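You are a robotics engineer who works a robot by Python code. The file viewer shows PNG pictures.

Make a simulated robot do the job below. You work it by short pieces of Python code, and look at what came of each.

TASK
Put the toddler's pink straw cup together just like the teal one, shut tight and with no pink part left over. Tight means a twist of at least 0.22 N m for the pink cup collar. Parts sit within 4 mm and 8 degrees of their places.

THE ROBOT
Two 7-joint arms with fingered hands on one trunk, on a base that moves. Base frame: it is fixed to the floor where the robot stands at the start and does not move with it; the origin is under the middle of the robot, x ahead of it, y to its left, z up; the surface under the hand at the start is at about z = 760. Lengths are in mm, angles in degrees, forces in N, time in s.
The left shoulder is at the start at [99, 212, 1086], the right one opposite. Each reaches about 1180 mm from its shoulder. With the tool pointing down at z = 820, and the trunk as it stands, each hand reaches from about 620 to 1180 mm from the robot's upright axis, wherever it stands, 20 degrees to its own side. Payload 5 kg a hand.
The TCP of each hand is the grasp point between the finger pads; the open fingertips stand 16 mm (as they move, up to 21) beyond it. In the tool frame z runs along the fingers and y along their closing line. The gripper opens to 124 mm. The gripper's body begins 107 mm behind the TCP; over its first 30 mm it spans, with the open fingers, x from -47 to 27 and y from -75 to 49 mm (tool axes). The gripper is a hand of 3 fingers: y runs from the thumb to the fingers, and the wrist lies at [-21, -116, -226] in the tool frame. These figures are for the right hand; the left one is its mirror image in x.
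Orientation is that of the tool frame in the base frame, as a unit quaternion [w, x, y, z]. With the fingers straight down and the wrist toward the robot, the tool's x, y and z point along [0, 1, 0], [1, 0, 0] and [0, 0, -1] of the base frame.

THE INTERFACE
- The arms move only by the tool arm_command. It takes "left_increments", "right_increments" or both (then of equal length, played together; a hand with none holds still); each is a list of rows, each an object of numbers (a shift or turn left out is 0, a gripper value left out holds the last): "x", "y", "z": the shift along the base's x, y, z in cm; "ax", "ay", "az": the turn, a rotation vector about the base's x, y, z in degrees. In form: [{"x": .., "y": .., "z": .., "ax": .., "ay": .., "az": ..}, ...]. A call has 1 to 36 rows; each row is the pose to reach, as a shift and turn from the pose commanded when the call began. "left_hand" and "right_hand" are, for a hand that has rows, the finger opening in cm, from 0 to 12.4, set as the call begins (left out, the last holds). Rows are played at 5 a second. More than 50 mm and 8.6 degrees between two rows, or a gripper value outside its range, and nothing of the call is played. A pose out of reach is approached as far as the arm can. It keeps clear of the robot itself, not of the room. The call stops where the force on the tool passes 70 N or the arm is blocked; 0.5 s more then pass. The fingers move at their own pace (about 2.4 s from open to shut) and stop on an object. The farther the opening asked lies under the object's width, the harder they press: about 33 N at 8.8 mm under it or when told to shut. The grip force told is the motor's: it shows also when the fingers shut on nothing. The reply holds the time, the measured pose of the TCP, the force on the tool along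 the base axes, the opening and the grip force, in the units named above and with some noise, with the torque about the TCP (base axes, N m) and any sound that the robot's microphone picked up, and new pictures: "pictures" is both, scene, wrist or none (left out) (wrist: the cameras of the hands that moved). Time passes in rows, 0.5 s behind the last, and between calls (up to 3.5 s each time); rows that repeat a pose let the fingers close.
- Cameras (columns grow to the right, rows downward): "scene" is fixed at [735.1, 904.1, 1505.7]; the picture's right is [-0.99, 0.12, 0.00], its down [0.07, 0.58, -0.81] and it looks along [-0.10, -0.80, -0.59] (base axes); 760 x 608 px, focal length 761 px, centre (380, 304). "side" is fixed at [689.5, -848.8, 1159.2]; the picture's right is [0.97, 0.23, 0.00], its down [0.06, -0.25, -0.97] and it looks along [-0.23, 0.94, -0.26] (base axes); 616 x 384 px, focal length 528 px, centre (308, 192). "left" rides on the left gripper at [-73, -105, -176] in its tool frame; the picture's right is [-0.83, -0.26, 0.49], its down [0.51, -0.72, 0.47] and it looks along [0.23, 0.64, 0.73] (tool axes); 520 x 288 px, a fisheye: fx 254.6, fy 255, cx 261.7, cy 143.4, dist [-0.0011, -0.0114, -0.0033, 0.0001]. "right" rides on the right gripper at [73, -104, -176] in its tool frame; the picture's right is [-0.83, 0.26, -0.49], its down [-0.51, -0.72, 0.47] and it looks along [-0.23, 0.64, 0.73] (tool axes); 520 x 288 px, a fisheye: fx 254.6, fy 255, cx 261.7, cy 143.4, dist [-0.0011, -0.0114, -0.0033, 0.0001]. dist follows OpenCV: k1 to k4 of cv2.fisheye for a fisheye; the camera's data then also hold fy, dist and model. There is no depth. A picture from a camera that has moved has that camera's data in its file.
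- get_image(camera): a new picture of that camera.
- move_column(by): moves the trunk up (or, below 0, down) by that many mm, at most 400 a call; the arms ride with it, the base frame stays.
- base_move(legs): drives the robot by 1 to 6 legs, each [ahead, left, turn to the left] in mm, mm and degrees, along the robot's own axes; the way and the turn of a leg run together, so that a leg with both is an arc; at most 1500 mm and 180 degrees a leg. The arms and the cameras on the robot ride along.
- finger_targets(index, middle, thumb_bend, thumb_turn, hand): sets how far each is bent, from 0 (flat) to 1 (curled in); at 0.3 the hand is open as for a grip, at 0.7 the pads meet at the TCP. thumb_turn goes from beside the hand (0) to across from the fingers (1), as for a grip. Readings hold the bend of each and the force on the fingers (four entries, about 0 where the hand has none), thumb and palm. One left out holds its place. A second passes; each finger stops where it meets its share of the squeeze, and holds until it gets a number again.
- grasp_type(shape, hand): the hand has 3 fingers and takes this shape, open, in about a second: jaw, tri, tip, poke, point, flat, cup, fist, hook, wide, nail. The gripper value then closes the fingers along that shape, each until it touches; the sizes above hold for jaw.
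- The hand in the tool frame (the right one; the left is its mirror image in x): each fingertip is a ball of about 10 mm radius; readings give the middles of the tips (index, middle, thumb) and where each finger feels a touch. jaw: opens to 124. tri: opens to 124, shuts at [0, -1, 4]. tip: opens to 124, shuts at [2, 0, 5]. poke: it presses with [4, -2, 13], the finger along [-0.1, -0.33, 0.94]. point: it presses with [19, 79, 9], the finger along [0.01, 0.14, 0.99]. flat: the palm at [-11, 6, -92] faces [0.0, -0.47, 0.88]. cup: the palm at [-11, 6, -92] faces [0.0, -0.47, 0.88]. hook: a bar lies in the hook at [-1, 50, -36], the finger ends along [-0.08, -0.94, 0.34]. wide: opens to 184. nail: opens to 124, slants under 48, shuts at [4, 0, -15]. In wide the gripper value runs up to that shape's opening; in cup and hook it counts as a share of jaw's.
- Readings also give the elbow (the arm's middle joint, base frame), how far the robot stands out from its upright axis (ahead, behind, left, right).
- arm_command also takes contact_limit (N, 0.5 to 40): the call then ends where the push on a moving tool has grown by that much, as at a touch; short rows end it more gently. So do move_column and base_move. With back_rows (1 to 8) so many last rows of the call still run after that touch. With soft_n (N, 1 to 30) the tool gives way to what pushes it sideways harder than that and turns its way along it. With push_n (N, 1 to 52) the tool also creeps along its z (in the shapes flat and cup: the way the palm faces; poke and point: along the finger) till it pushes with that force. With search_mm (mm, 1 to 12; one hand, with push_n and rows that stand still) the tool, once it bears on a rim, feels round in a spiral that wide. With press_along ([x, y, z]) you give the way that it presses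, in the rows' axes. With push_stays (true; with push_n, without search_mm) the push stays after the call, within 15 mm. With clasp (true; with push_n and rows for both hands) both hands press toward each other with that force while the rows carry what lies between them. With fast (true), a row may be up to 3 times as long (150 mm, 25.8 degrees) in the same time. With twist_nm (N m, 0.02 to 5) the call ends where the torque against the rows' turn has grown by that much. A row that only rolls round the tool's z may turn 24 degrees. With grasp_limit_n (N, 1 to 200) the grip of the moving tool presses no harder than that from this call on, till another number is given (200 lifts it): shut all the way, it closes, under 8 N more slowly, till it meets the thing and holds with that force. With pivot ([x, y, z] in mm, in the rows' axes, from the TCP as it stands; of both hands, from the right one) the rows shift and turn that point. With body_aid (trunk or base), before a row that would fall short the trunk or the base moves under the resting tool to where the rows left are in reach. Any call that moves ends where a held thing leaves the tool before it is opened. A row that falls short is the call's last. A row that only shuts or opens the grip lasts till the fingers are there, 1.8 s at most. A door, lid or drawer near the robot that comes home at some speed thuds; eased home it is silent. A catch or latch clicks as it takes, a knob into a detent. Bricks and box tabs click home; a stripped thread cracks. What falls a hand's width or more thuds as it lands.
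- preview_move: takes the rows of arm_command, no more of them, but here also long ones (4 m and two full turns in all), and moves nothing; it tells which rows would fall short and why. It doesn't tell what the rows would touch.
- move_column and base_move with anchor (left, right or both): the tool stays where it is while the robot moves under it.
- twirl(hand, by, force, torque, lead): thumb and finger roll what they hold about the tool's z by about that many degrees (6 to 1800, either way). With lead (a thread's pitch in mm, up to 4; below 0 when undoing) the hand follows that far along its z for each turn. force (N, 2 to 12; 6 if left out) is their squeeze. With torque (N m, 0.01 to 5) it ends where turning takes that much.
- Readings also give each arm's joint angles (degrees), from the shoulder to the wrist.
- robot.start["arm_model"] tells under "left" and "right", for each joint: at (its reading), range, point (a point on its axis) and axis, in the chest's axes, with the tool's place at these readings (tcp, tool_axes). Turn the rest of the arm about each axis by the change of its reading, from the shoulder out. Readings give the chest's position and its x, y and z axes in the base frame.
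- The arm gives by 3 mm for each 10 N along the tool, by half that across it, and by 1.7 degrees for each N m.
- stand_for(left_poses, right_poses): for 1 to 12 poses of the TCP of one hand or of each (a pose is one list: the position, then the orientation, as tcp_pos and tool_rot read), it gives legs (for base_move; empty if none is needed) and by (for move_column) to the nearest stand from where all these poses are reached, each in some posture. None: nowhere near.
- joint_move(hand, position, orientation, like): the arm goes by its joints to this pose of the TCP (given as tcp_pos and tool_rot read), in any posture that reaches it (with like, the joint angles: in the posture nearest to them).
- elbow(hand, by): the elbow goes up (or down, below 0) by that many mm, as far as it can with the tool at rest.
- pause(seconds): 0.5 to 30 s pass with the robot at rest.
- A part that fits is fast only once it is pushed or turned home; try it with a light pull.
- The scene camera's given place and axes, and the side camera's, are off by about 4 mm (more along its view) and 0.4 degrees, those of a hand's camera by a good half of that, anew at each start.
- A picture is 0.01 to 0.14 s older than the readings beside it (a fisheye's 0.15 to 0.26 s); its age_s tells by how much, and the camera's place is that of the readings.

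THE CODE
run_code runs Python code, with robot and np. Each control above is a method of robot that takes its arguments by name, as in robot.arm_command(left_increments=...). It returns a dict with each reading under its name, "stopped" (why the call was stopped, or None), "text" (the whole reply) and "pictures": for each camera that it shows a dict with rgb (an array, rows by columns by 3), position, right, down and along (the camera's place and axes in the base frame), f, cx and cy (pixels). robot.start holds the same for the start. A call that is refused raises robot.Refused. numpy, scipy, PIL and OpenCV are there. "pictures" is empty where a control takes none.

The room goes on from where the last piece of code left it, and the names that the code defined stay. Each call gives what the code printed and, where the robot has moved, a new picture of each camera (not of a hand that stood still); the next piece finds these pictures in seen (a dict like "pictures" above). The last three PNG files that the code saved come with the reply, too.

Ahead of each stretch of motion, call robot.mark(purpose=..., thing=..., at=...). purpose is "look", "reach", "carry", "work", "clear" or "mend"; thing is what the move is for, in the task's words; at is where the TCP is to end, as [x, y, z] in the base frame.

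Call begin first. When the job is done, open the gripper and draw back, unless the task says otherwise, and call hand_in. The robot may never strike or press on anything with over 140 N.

Request:
begin()

```text
The code runs in /workdir/runs/start0.
t: 0.0
left_tcp_pos: [651.0, 538.1, 1095.2]
left_tool_rot: [0.0, 0.707, 0.707, 0.0]
left_contact_force: [0.3, 0.1, 0.6]
left_torque: [0.0, 0.03, -0.04]
left_width: 123.6
left_grasp_force: 0.0
left_shape: jaw
left_bend: [0.3, 0.3, 0.3, 0.97]
left_finger forces: [0.0, 0.1, 0.1, 0.0, 0.1, 0.0]
left_fingertips: [[-8.7, 71.7, 3.6], [15.6, 70.8, 4.9], [-0.3, -72.8, 1.5]]
left_joint angles: [83.2, 65.9, -0.6, 107.3, 69.6, -106.1, 16.6]
left_elbow: [266.3, 648.3, 978.8]
right_tcp_pos: [677.5, -148.8, 1034.2]
right_tool_rot: [0.0, 0.707, 0.707, 0.0]
right_contact_force: [-0.3, -0.5, -0.4]
right_torque: [0.02, 0.0, -0.03]
right_width: 123.7
right_grasp_force: 0.1
right_shape: jaw
right_bend: [0.3, 0.3, 0.3, 0.97]
right_finger forces: [0.0, 0.1, 0.0, 0.1, 0.1, 0.0]
right_fingertips: [[9.1, 71.4, 3.2], [-16.4, 72.1, 4.2], [0.5, -72.1, 1.9]]
right_joint angles: [105.4, 39.4, -39.5, 124.1, 56.4, -115.2, 57.4]
right_elbow: [468.6, -498.5, 975.8]
trunk travel left (down, up): [-275.0, 288.0]
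robot x, y, heading: [-5.2, -0.6, 0.0]
stands out: [773.0, 297.0, 736.0, 591.0]
chest position: [82.1, 0.3, 1097.6]
chest axes: [[0.8074, 0.0, -0.59], [0.0, 1.0, 0.0], [0.59, 0.0, 0.8074]]
at 0 s; pictures: scene, right, left, side
```

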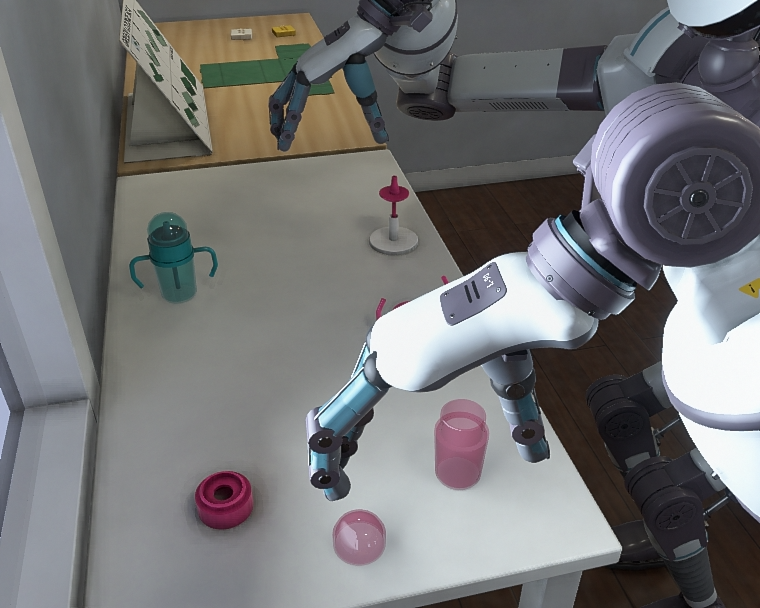

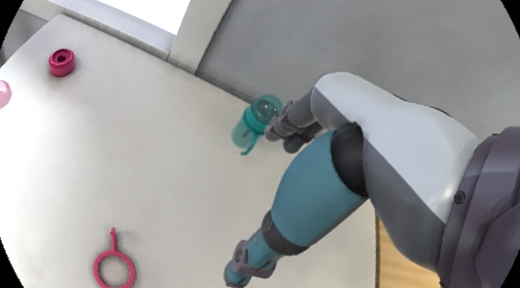

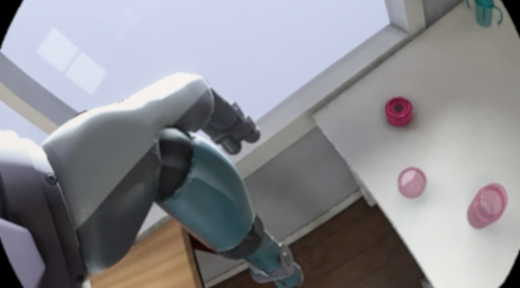

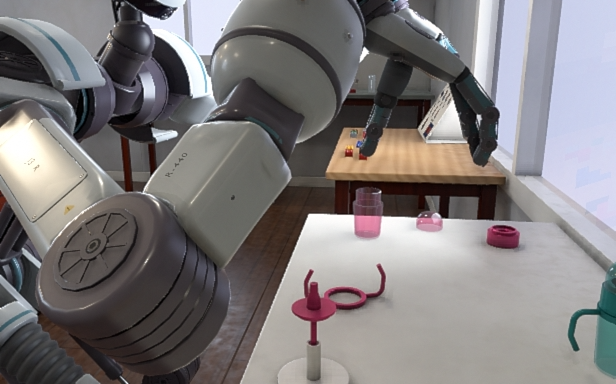

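```python
from PIL import Image
import cv2, os, json
print(robot.start.keys())
P=robot.start['pictures']
for k,v in P.items():
    print(k,{a:(b if a!='rgb' else b.shape) for a,b in v.items()})
def crop(img,box,s,name):
    im=Image.fromarray(img).crop(box)
    im=im.resize((int(im.width*s),int(im.height*s)),Image.BICUBIC)
    im.save(name)
    return im
crop(P['scene']['rgb'],(110,190,250,320),7,'a.png')
crop(P['side']['rgb'],(260,170,616,384),3.5,'b.png')
crop(P['scene']['rgb'],(170,380,510,590),3.5,'c.png')
print(robot.start['arm_model'])
print(os.listdir('.'))
```

```text
dict_keys(['stopped', 'text', 't', 'left_tcp_pos', 'left_tool_rot', 'left_contact_force', 'left_torque', 'left_width', 'left_grasp_force', 'left_shape', 'left_bend', 'left_finger forces', 'left_fingertips', 'left_joint angles', 'left_elbow', 'right_tcp_pos', 'right_tool_rot', 'right_contact_force', 'right_torque', 'right_width', 'right_grasp_force', 'right_shape', 'right_bend', 'right_finger forces', 'right_fingertips', 'right_joint angles', 'right_elbow', 'trunk travel left (down, up)', 'robot x, y, heading', 'stands out', 'chest position', 'chest axes', 'pictures', 'arm_model'])
scene {'position': array([ 735.1,  904.1, 1505.7]), 'right': array([-0.9923,  0.124 ,  0.    ]), 'down': array([ 0.0728,  0.5823, -0.8097]), 'along': array([-0.1004, -0.8034, -0.5869]), 'f': 761.1, 'cx': 380.0, 'cy': 304.0, 'age_s': 0.072, 'rgb': (608, 760, 3)}
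right {'position': array([ 573.9,  -75.9, 1210. ]), 'right': array([ 0.2619, -0.831 ,  0.4908]), 'down': array([-0.7216, -0.5063, -0.4721]), 'along': array([ 0.6408, -0.2305, -0.7323]), 'f': 254.6, 'cx': 261.7, 'cy': 143.4, 'fy': 255.0, 'dist': array([-0.0011, -0.0114, -0.0033,  0.0001]), 'model': 'fisheye', 'age_s': 0.217, 'rgb': (288, 520, 3)}
left {'position': array([ 545.3,  464.4, 1270.5]), 'right': array([-0.2621, -0.8304, -0.4915]), 'down': array([-0.7215,  0.5069, -0.4716]), 'along': array([ 0.6409,  0.231 , -0.7321]), 'f': 254.6, 'cx': 261.7, 'cy': 143.4, 'fy': 255.0, 'dist': array([-0.0011, -0.0114, -0.0033,  0.0001]), 'model': 'fisheye', 'age_s': 0.237, 'rgb': (288, 520, 3)}
side {'position': array([ 689.5, -848.8, 1159.2]), 'right': array([0.9722, 0.2343, 0.    ]), 'down': array([ 0.0604, -0.2508, -0.9662]), 'along': array([-0.2263,  0.9393, -0.258 ]), 'f': 527.5, 'cx': 308.0, 'cy': 192.0, 'age_s': 0.085, 'rgb': (384, 616, 3)}
{'left': {'at': [83.23, 65.88, -0.58, 107.29, 69.6, -106.12, 16.65], 'range': [[-66.0, 170.0], [-23.0, 147.0], [-147.0, 147.0], [2.0, 144.0], [-164.0, 164.0], [-115.0, 115.0], [-172.0, 172.0]], 'point': [[20.0, 127.9, 0.0], [20.0, 211.7, 0.0], [78.2, 342.7, -6.9], [218.7, 648.2, 12.6], [234.1, 640.6, 157.4], [234.3, 557.9, 446.1], [286.9, 557.9, 430.1]], 'axis': [[0.0, -1.0, 0.0], [0.1179, 0.0, 0.993], [-0.4057, -0.9127, 0.0482], [0.9051, -0.4086, -0.1177], [-0.0008, 0.2752, -0.9614], [-0.0831, -0.9581, -0.2742], [-0.9571, 0.0001, 0.2897]], 'slides': [False, False, False, False, False, False, False], 'tcp': [460.8, 536.6, 332.3], 'tool_axes': [[0.0001, 1.0, 0.0], [0.8074, 0.0, 0.5901], [0.5901, -0.0001, -0.8074]]}, 'right': {'at': [105.44, 39.42, -39.48, 124.09, 56.41, -115.16, 57.44], 'range': [[-66.0, 170.0], [-23.0, 147.0], [-147.0,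 147.0], [2.0, 144.0], [-164.0, 164.0], [-115.0, 115.0], [-172.0, 172.0]], 'point': [[20.0, -128.0, 0.0], [20.0, -211.7, 0.0], [126.9, -302.9, 29.5], [382.8, -497.9, 128.9], [371.2, -399.1, 235.6], [291.6, -170.1, 412.7], [344.2, -170.1, 396.7]], 'axis': [[0.0, -1.0, 0.0], [0.2662, 0.0, -0.9639], [0.7446, -0.635, 0.2056], [-0.6417, -0.5962, 0.4824], [-0.2652, 0.7627, 0.5899], [0.2445, -0.5386, 0.8063], [0.9569, -0.0002, -0.2903]], 'slides': [False, False, False, False, False, False, False], 'tcp': [518.0, -148.8, 298.8], 'tool_axes': [[0.0004, 1.0, 0.0004], [0.8078, -0.0005, 0.5895], [0.5895, 0.0001, -0.8078]]}}
['now.json', '.link', '.new', 'a.png', '.mark', 'c.png', '.shown', 'printed.txt', 'pics', 'b.png']
at 0 s; pictures: a.png, b.png, c.png
```

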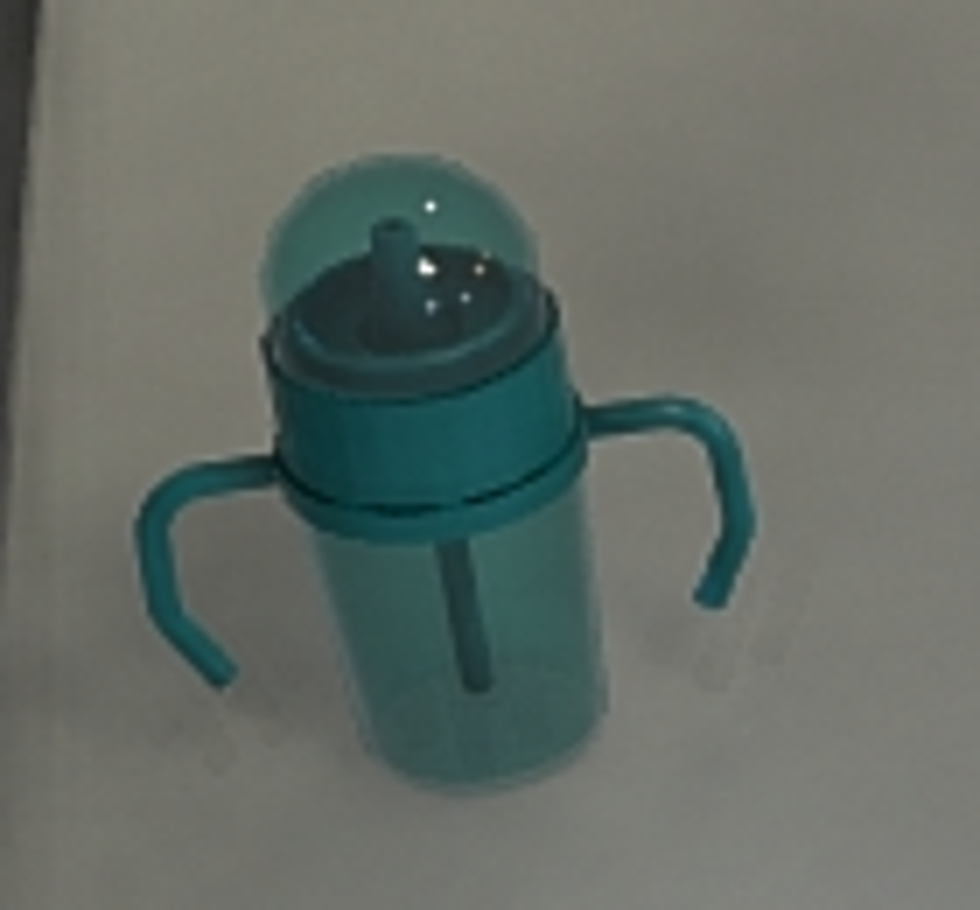

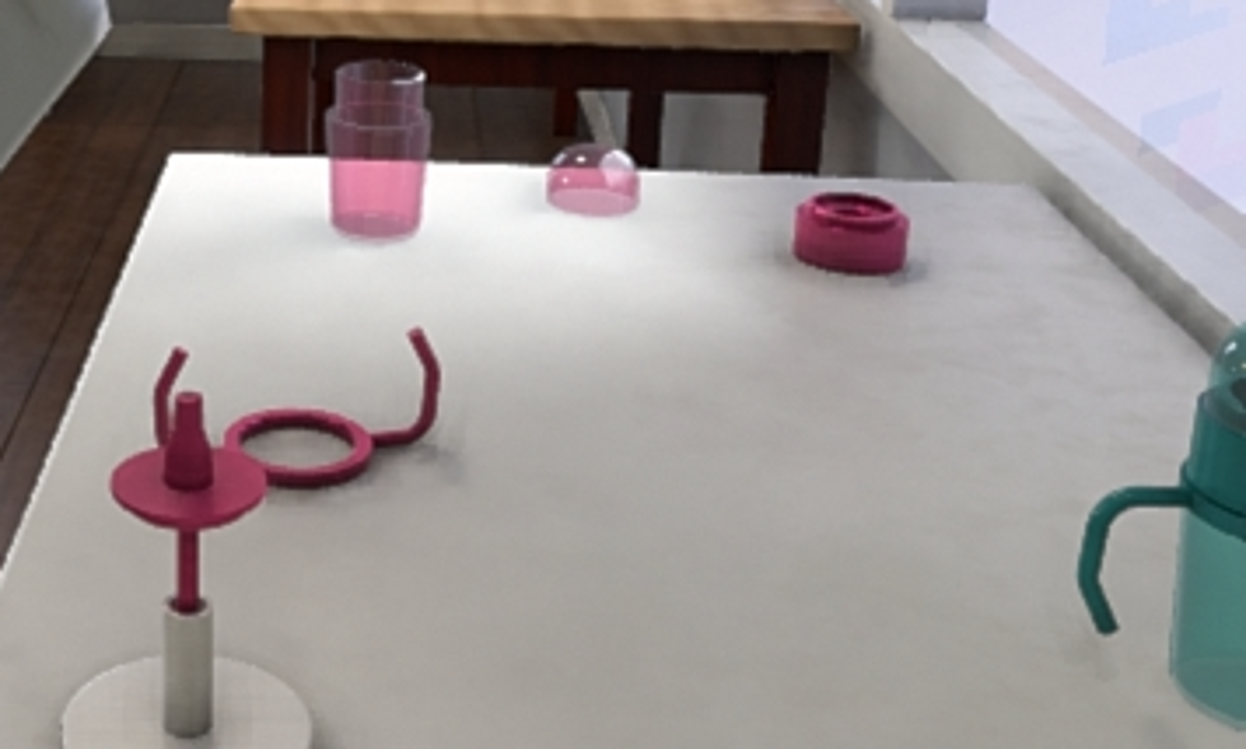

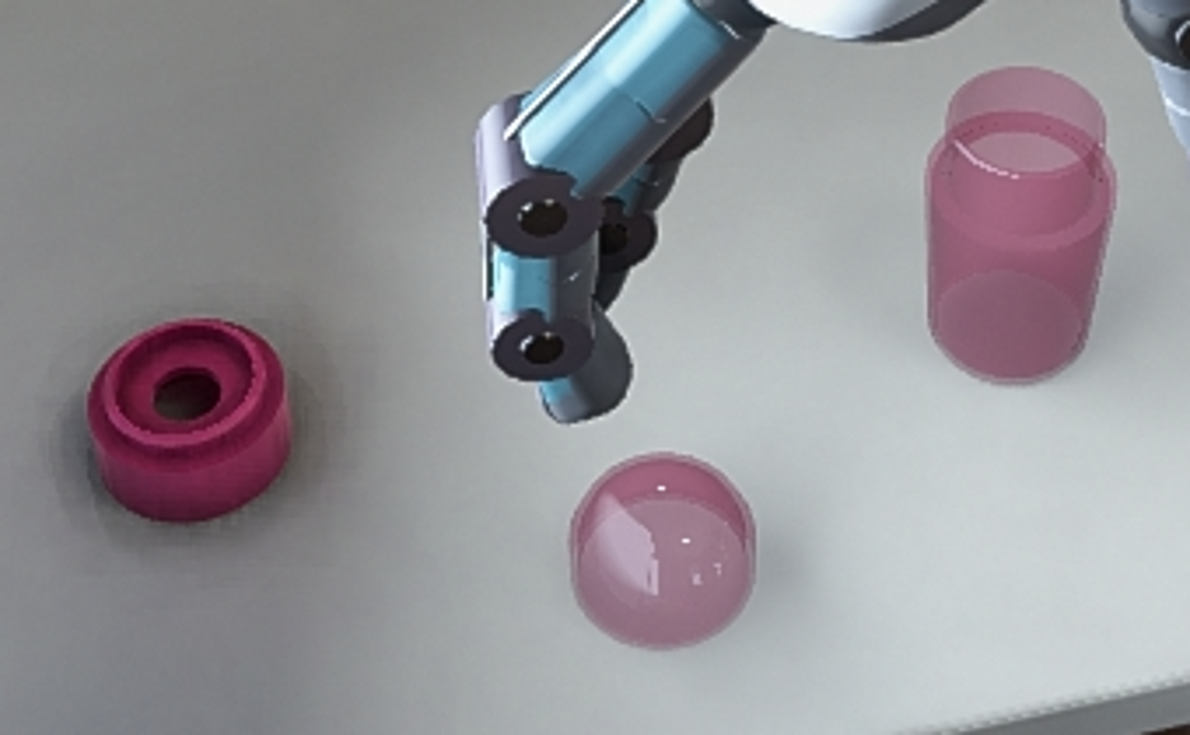

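```python
def grab(cam,n=6):
    ims=[]
    for i in range(n):
        r=robot.get_image(camera=cam)
        p=r['pictures'][cam]
        ims.append(p['rgb'].astype(float))
    q=dict(p); q['rgb']=np.clip(np.mean(ims,0),0,255).astype(np.uint8)
    return q
S0={c:grab(c) for c in ['scene','side','left','right']}
from PIL import ImageDraw
def zoom(p,box,s,name,pts=None,grid=10,gamma=1.0,curves=None):
    img=p['rgb'] if isinstance(p,dict) else p
    if gamma!=1: img=(255*(img/255.)**gamma).astype(np.uint8)
    im=Image.fromarray(img).crop(box)
    im=im.resize((int(im.width*s),int(im.height*s)),Image.BICUBIC)
    d=ImageDraw.Draw(im)
    if grid:
        for x in range((box[0]//grid+1)*grid,box[2],grid):
            X=(x-box[0]+0.5)*s; d.line([(X,0),(X,8)],fill=(255,255,0)); d.text((X+2,8),str(x),fill=(255,255,0))
        for y in range((box[1]//grid+1)*grid,box[3],grid):
            Y=(y-box[1]+0.5)*s; d.line([(0,Y),(8,Y)],fill=(255,255,0)); d.text((10,Y-5),str(y),fill=(255,255,0))
    if pts is not None:
        for u,v in pts:
            X=(u-box[0]+0.5)*s;Y=(v-box[1]+0.5)*s
            d.ellipse([X-2,Y-2,X+2,Y+2],fill=(0,255,0))
    if curves is not None:
        for c in curves:
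            for u,v in c:
                X=(u-box[0]+0.5)*s;Y=(v-box[1]+0.5)*s
                d.ellipse([X-1,Y-1,X+1,Y+1],fill=(0,255,0))
    if name: im.save(name)
    return im
zoom(S0['side'],(270,250,400,384),8,'a.png')
zoom(S0['scene'],(350,160,470,330),6,'b.png')
zoom(S0['right'],(60,200,180,288),9,'c.png')
print(robot.get_image(camera='scene')['text'])
```

```text
taken
at 0 s; pictures: a.png, b.png, c.png
```

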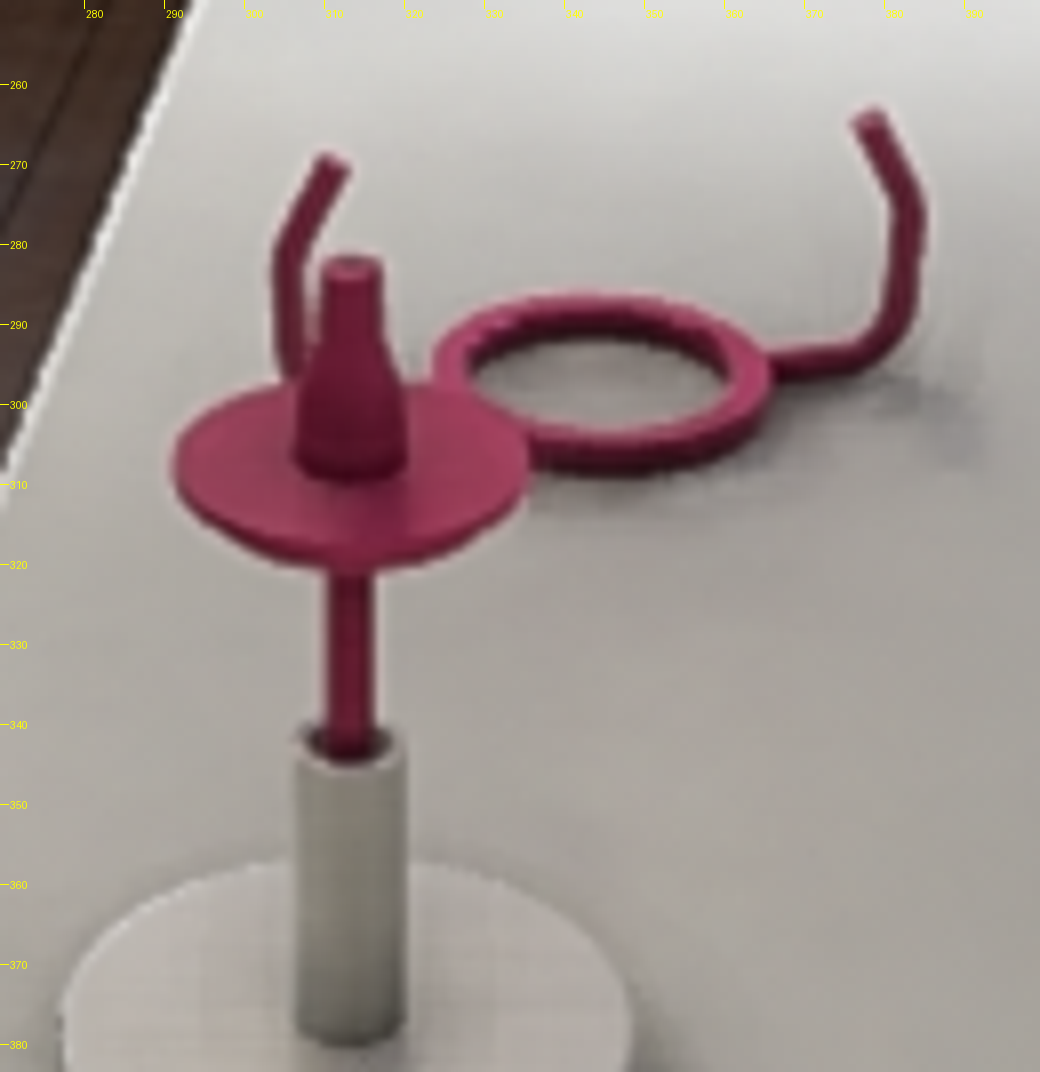

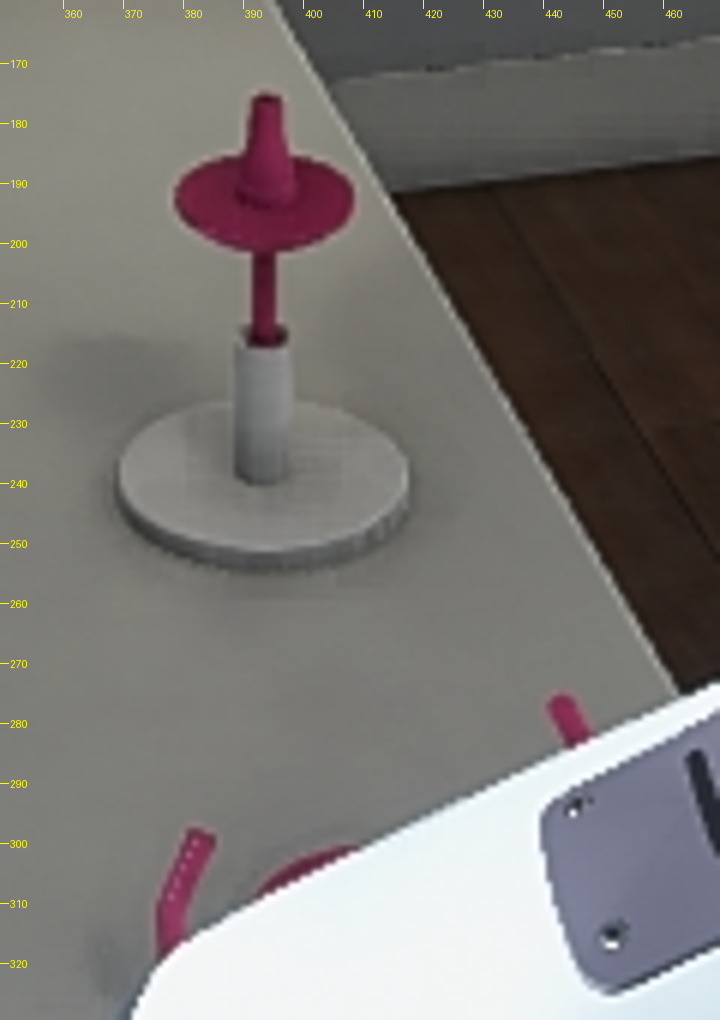

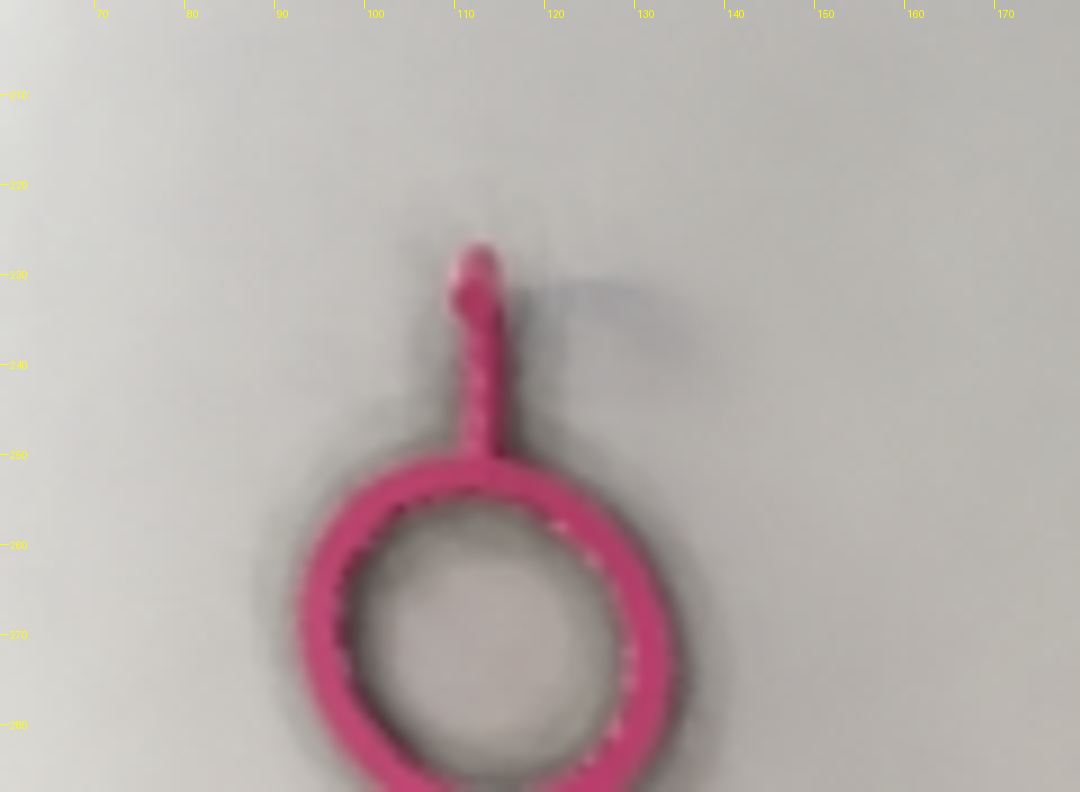

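```python
zoom(S0['side'],(340,175,530,260),7,'a.png')
zoom(S0['scene'],(420,390,500,500),10,'b.png',gamma=1.2)
zoom(S0['scene'],(180,460,270,540),12,'c.png',gamma=0.8)
```

```text
at 0 s; pictures: a.png, b.png, c.png
```

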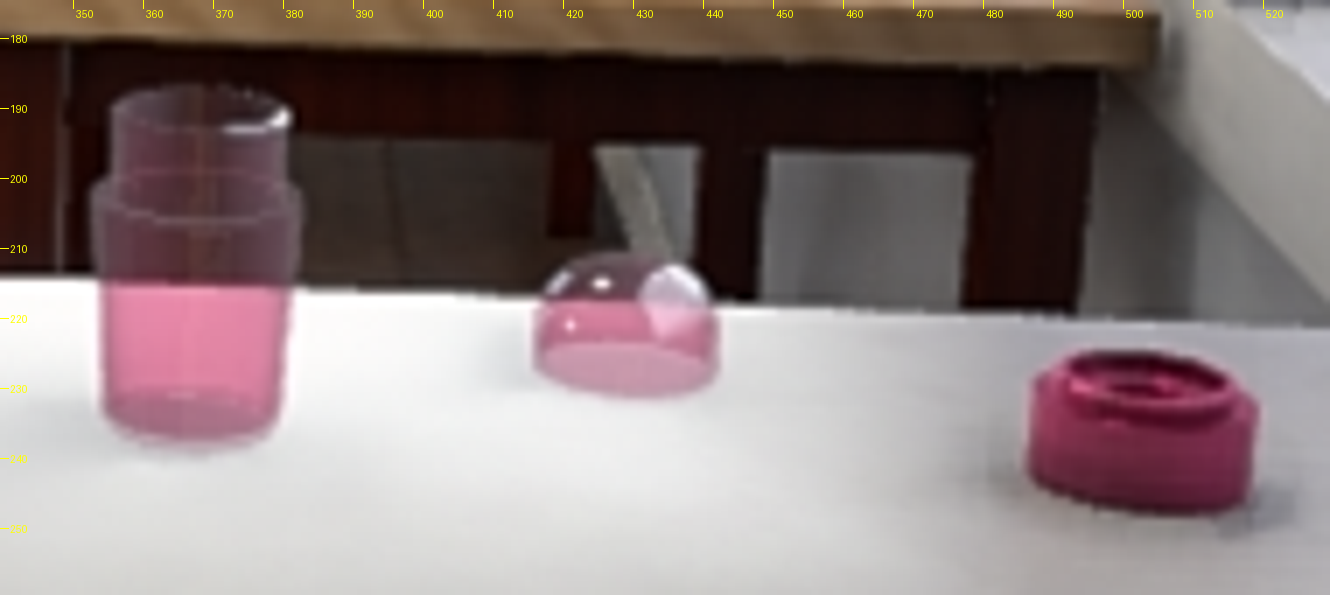

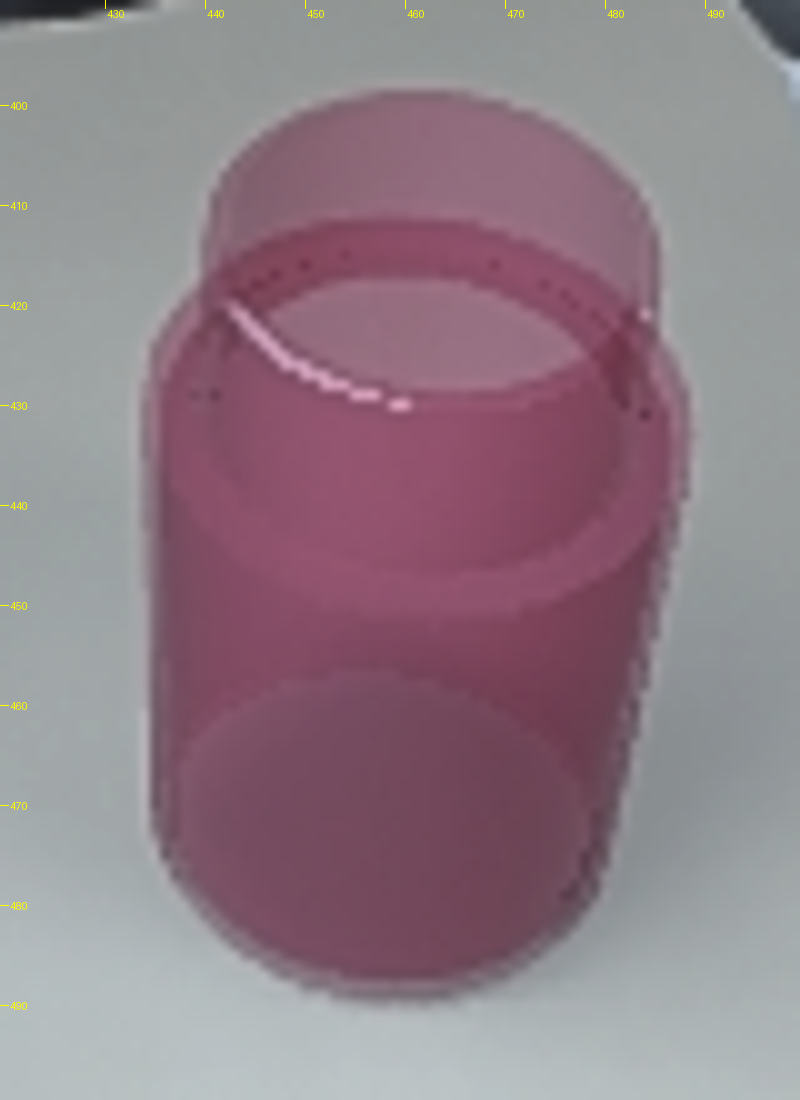

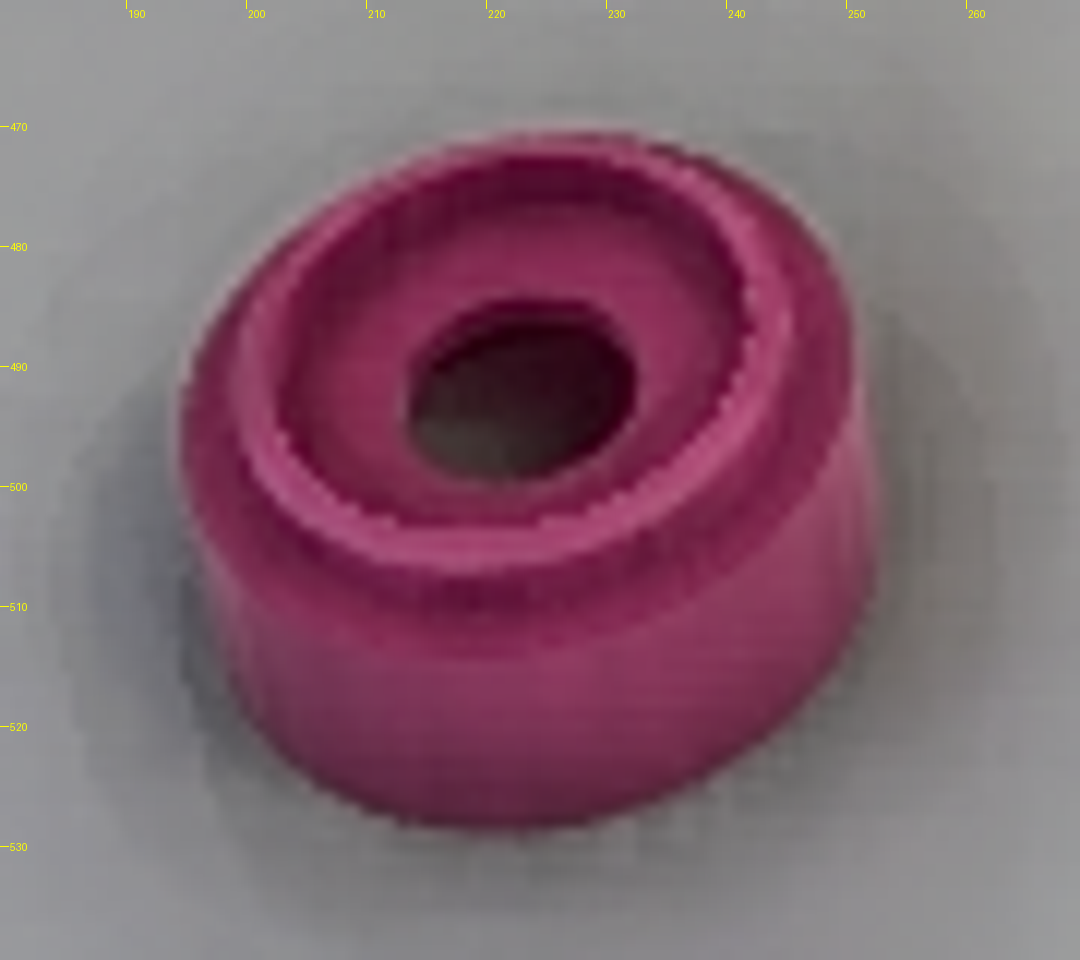

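```python
zoom(S0['scene'],(320,500,400,575),12,'a.png',gamma=1.2)
zoom(S0['scene'],(120,200,230,310),10,'b.png',gamma=0.8)
zoom(S0['side'],(556,250,616,384),8,'c.png',gamma=0.8)
```

```text
at 0 s; pictures: a.png, b.png, c.png
```

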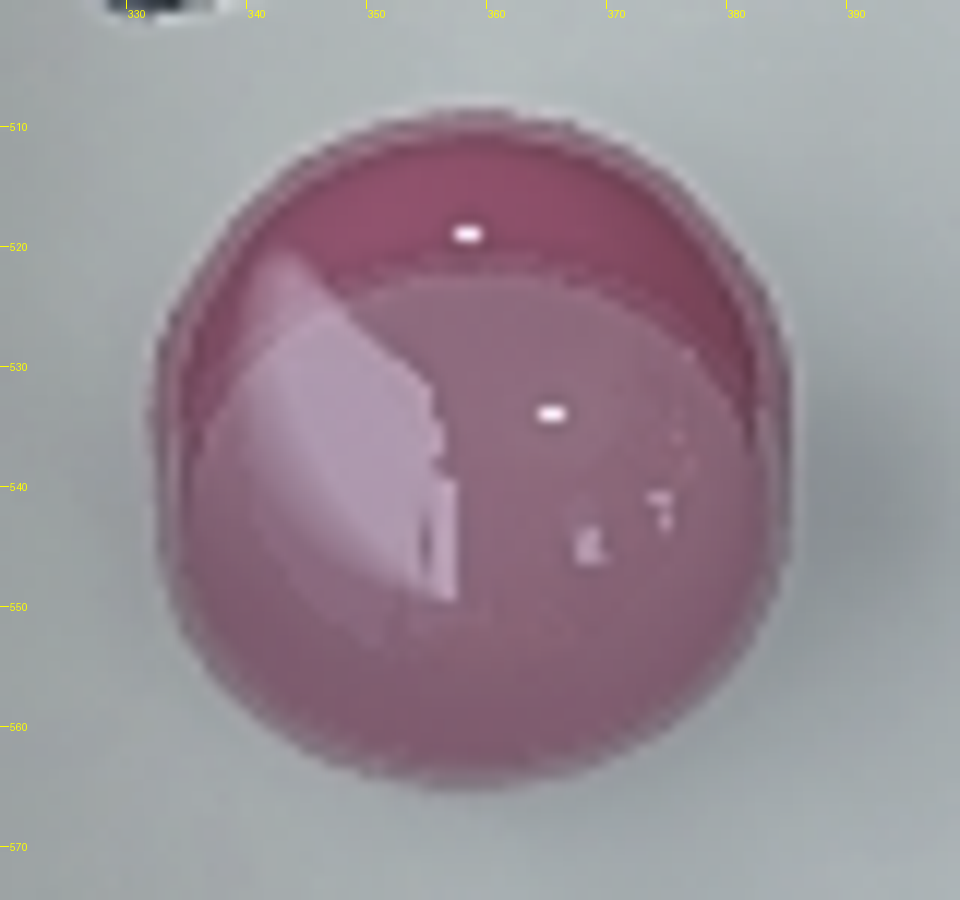

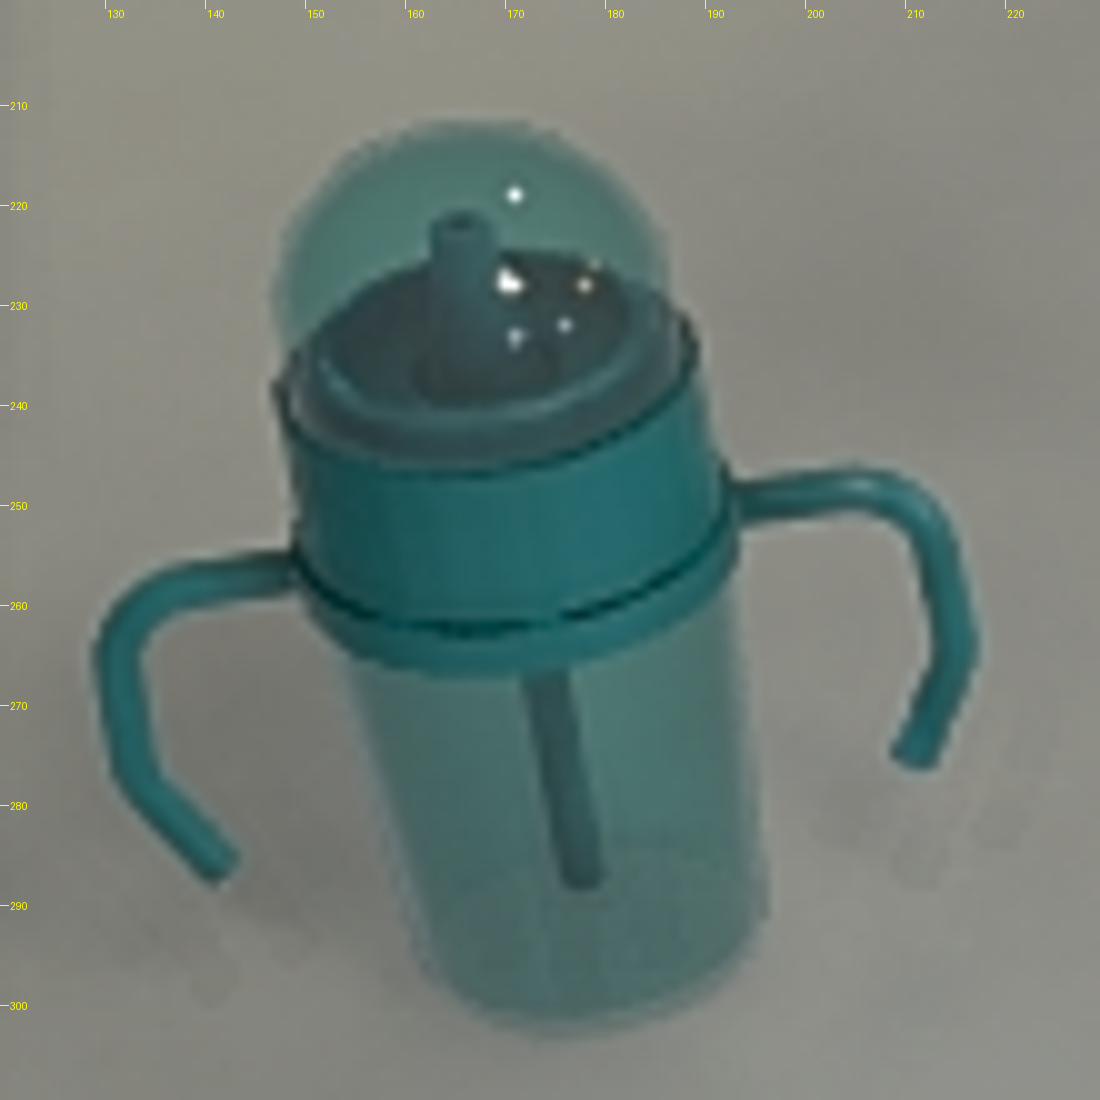

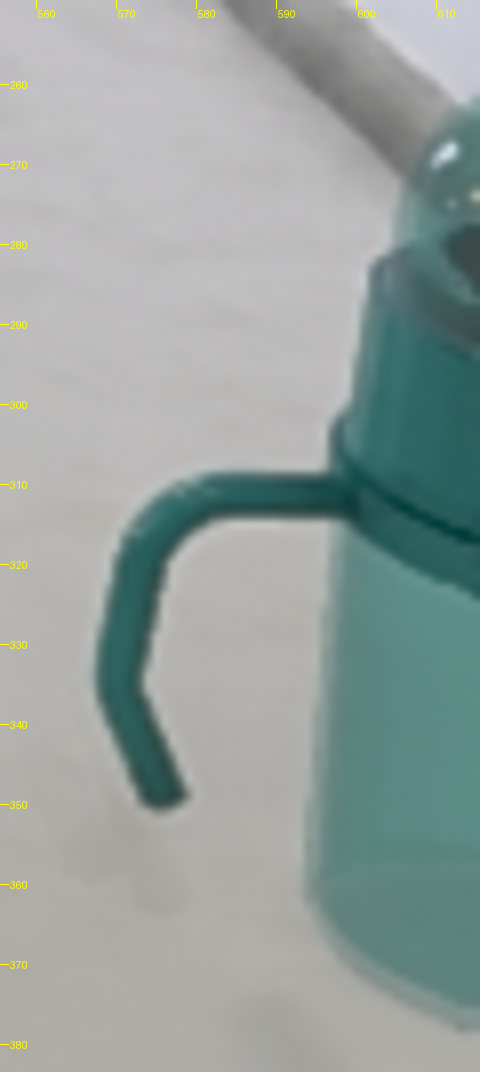

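```python
zoom(S0['left'],(370,80,520,240),7,'a.png')
zoom(S0['right'],(0,30,100,120),10,'b.png')
zoom(S0['right'],(215,80,305,170),10,'c.png',gamma=0.8)
```

```text
at 0 s; pictures: a.png, b.png, c.png
```

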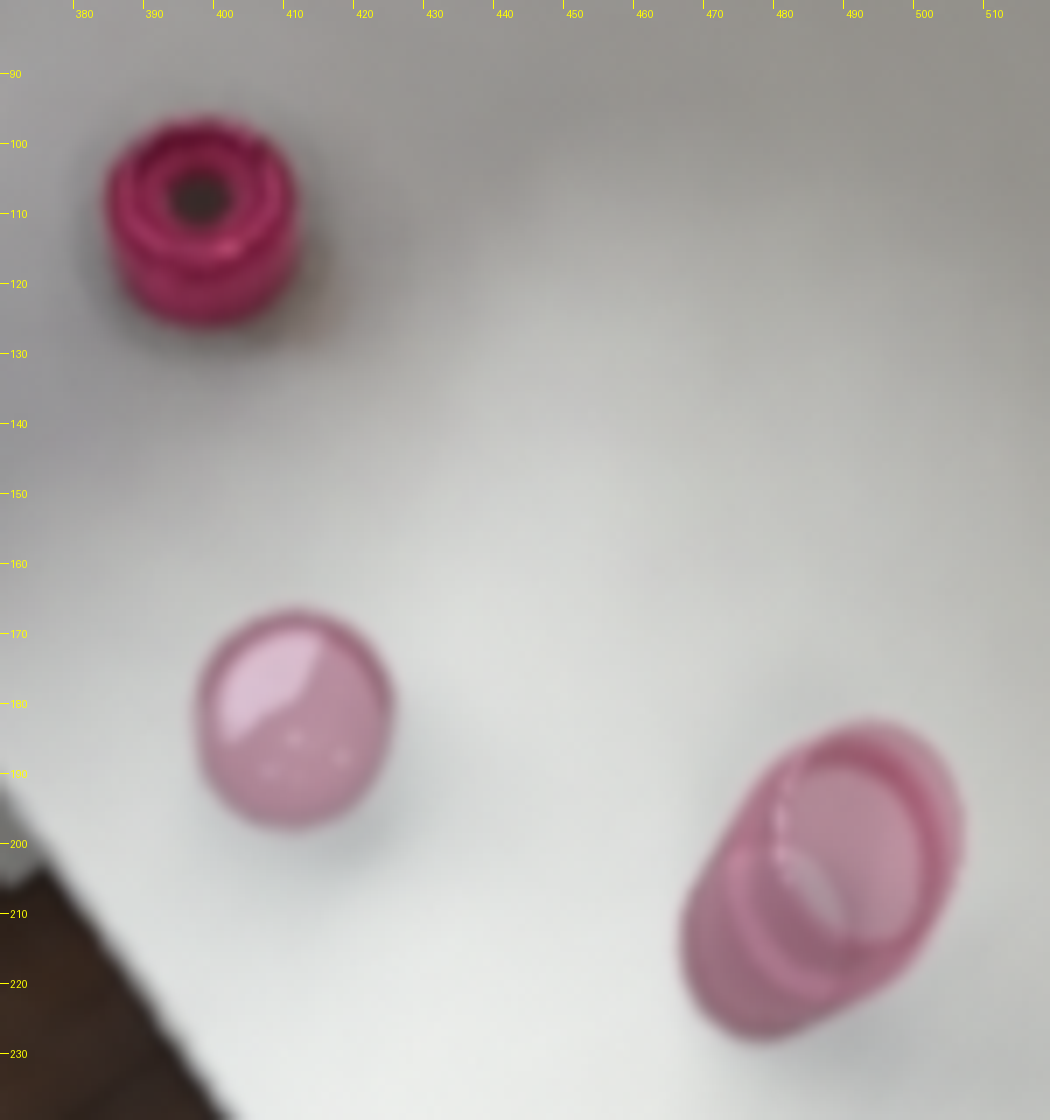

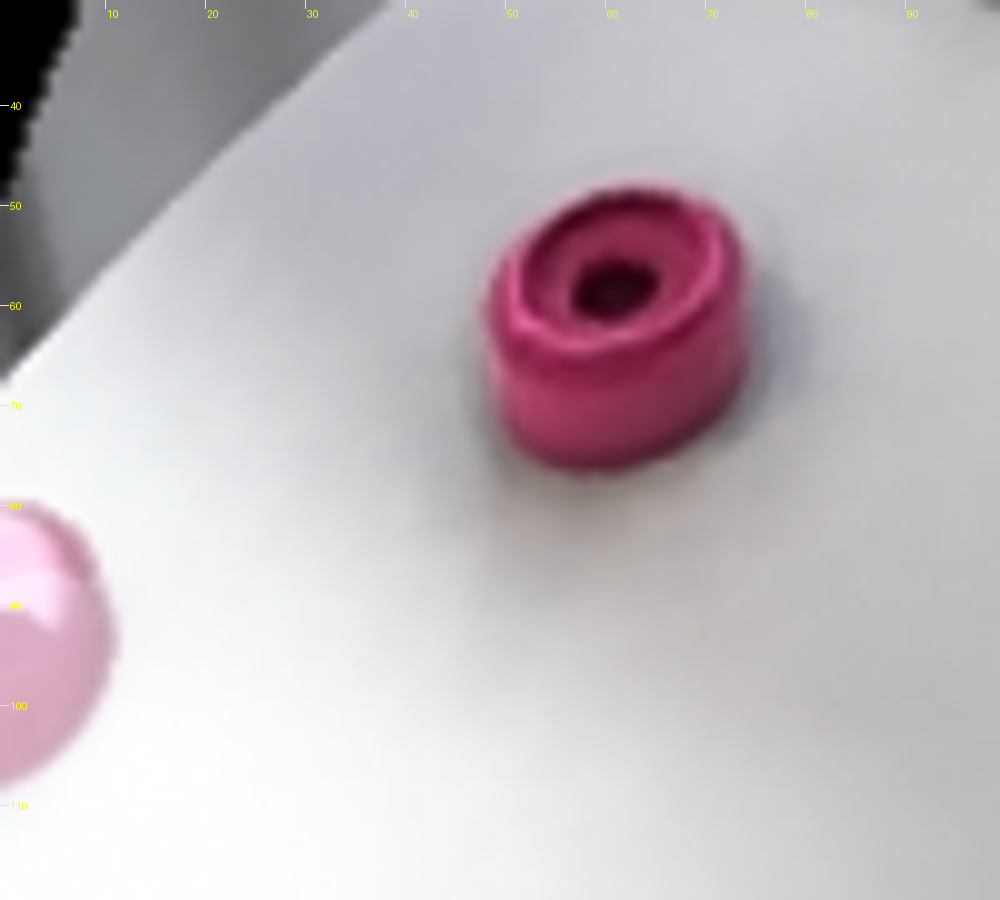

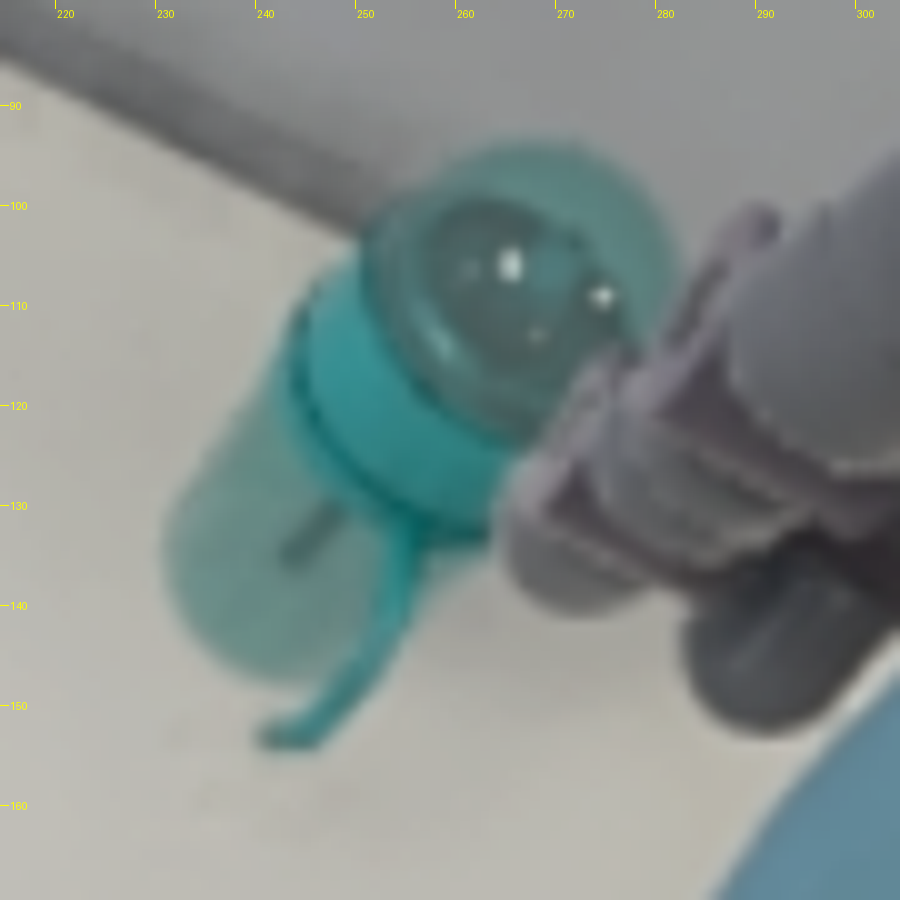

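```python
from scipy.spatial.transform import Rotation as Rot
from scipy.optimize import least_squares
def camR(p):
    R=np.array([p['right'],p['down'],p['along']],float)
    U,_,Vt=np.linalg.svd(R); return U@Vt
def proj(p,X):
    X=np.atleast_2d(np.array(X,float))
    c=(X-p['position'])@camR(p).T
    if p.get('model')=='fisheye':
        r=np.hypot(c[:,0],c[:,1]); th=np.arctan2(r,c[:,2]); k=p['dist']
        td=th*(1+k[0]*th**2+k[1]*th**4+k[2]*th**6+k[3]*th**8)
        s=td/np.maximum(r,1e-9)
        return np.c_[p['cx']+p['f']*c[:,0]*s,p['cy']+p['fy']*c[:,1]*s]
    return np.c_[p['cx']-0.5+p['f']*c[:,0]/c[:,2],p['cy']-0.5+p['f']*c[:,1]/c[:,2]]
def ray(p,u,v):
    if p.get('model')=='fisheye':
        x=(u-p['cx'])/p['f'];y=(v-p['cy'])/p['fy'];td=np.hypot(x,y);th=td;k=p['dist']
        for i in range(20): th=td/(1+k[0]*th**2+k[1]*th**4+k[2]*th**6+k[3]*th**8)
        d=np.array([x/td*np.sin(th),y/td*np.sin(th),np.cos(th)])
    else:
        d=np.array([(u+0.5-p['cx'])/p['f'],(v+0.5-p['cy'])/p['f'],1])
    d=camR(p).T@d
    return np.array(p['position'],float),d/np.linalg.norm(d)
def onz(p,u,v,z):
    o,d=ray(p,u,v); return o+d*(z-o[2])/d[2]
def tri(obs):
    A=np.zeros((3,3));b=np.zeros(3);rs=[ray(*o) for o in obs]
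    for o,d in rs:
        M=np.eye(3)-np.outer(d,d);A+=M;b+=M@o
    X=np.linalg.solve(A,b)
    return X.round(1),[round(float(np.linalg.norm((np.eye(3)-np.outer(d,d))@(X-o))),1) for o,d in rs]
sc,sd,lc,rc=S0['scene'],S0['side'],S0['left'],S0['right']
print('neck top',tri([(sc,462.5,414.3),(sd,368.2,190.0),(lc,493.5,198)]))
print('shoulder',tri([(sc,461.2,431.1),(sd,367.6,203)]))
print('bottom',tri([(sc,457.8,472),(sd,366.8,234)]))
print('collar hole',tri([(sc,223,492),(sd,502.8,230),(lc,398,107.5),(rc,61,58)]))
print('dome base',tri([(sc,359,543.5),(sd,429,227)]))
print('spout top',tri([(sc,393.7,176),(sd,313.4,283)]))
print('disc',tri([(sc,393.6,192.5),(sd,313.3,307.5)]))
print('tube top',tri([(sc,393.3,215.3),(sd,313.2,342.3)]))
print('stand top',tri([(sc,393.2,238.5),(sd,312.9,377)]))
print('handle far tip',tri([(sc,383,298.8),(sd,378,264.3),(rc,112,232.5)]))
print('handle near tip',tri([(sc,443,276.7),(sd,311.3,270)]))
print('ring',tri([(sd,344.8,295.7),(rc,113.7,271.5)]))
print('teal tip',tri([(sc,211,275),(sd,576,349.5),(rc,241,153)]))
print('teal spout',tri([(sc,165.8,222),(rc,270,106)]), onz(sc,165.8,222,900))
for uv in [(118,177),(388,150),(620,550),(352,607),(85,607)]: print(onz(sc,*uv,760))
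```

```text
neck top (array([557.8, 269.4, 865.8]), [4.3, 1.9, 4.1])
shoulder (array([556.1, 263.2, 836.5]), [1.2, 1.2])
bottom (array([556.1, 264. , 764.3]), [1.4, 1.4])
collar hole (array([846.9, 285.5, 790.4]), [3.0, 2.3, 4.1, 3.8])
dome base (array([690.9, 353.5, 761.5]), [0.6, 0.6])
spout top (array([ 561.8, -300. ,  900.1]), [2.6, 2.6])
disc (array([ 561.7, -299. ,  868.3]), [2.5, 2.5])
tube top (array([ 561.7, -298.8,  822.2]), [2.4, 2.4])
stand top (array([ 561.4, -297.7,  773.8]), [2.2, 2.2])
handle far tip (array([615.3, -36. , 823.7]), [4.4, 4.5, 6.3])
handle near tip (array([510.5, -89.7, 822.6]), [2.5, 2.5])
ring (array([566.3, -57.6, 767.7]), [3.9, 3.9])
teal tip (array([ 884.9, -178. ,  792.3]), [6.1, 5.7, 6.3])
teal spout (array([ 934.7, -164.1,  907.8]), [5.0, 5.0]) [ 941.47248227 -186.53674726  900.        ]
[1111.71624621 -650.35225222  760.        ]
[ 512.99015344 -714.66744717  760.        ]
[392.26406531 398.563165   760.        ]
[705.98237316 432.21248878 760.        ]
[991.31513464 396.5508854  760.        ]
at 0 s; pictures: none, as the robot has not moved
```

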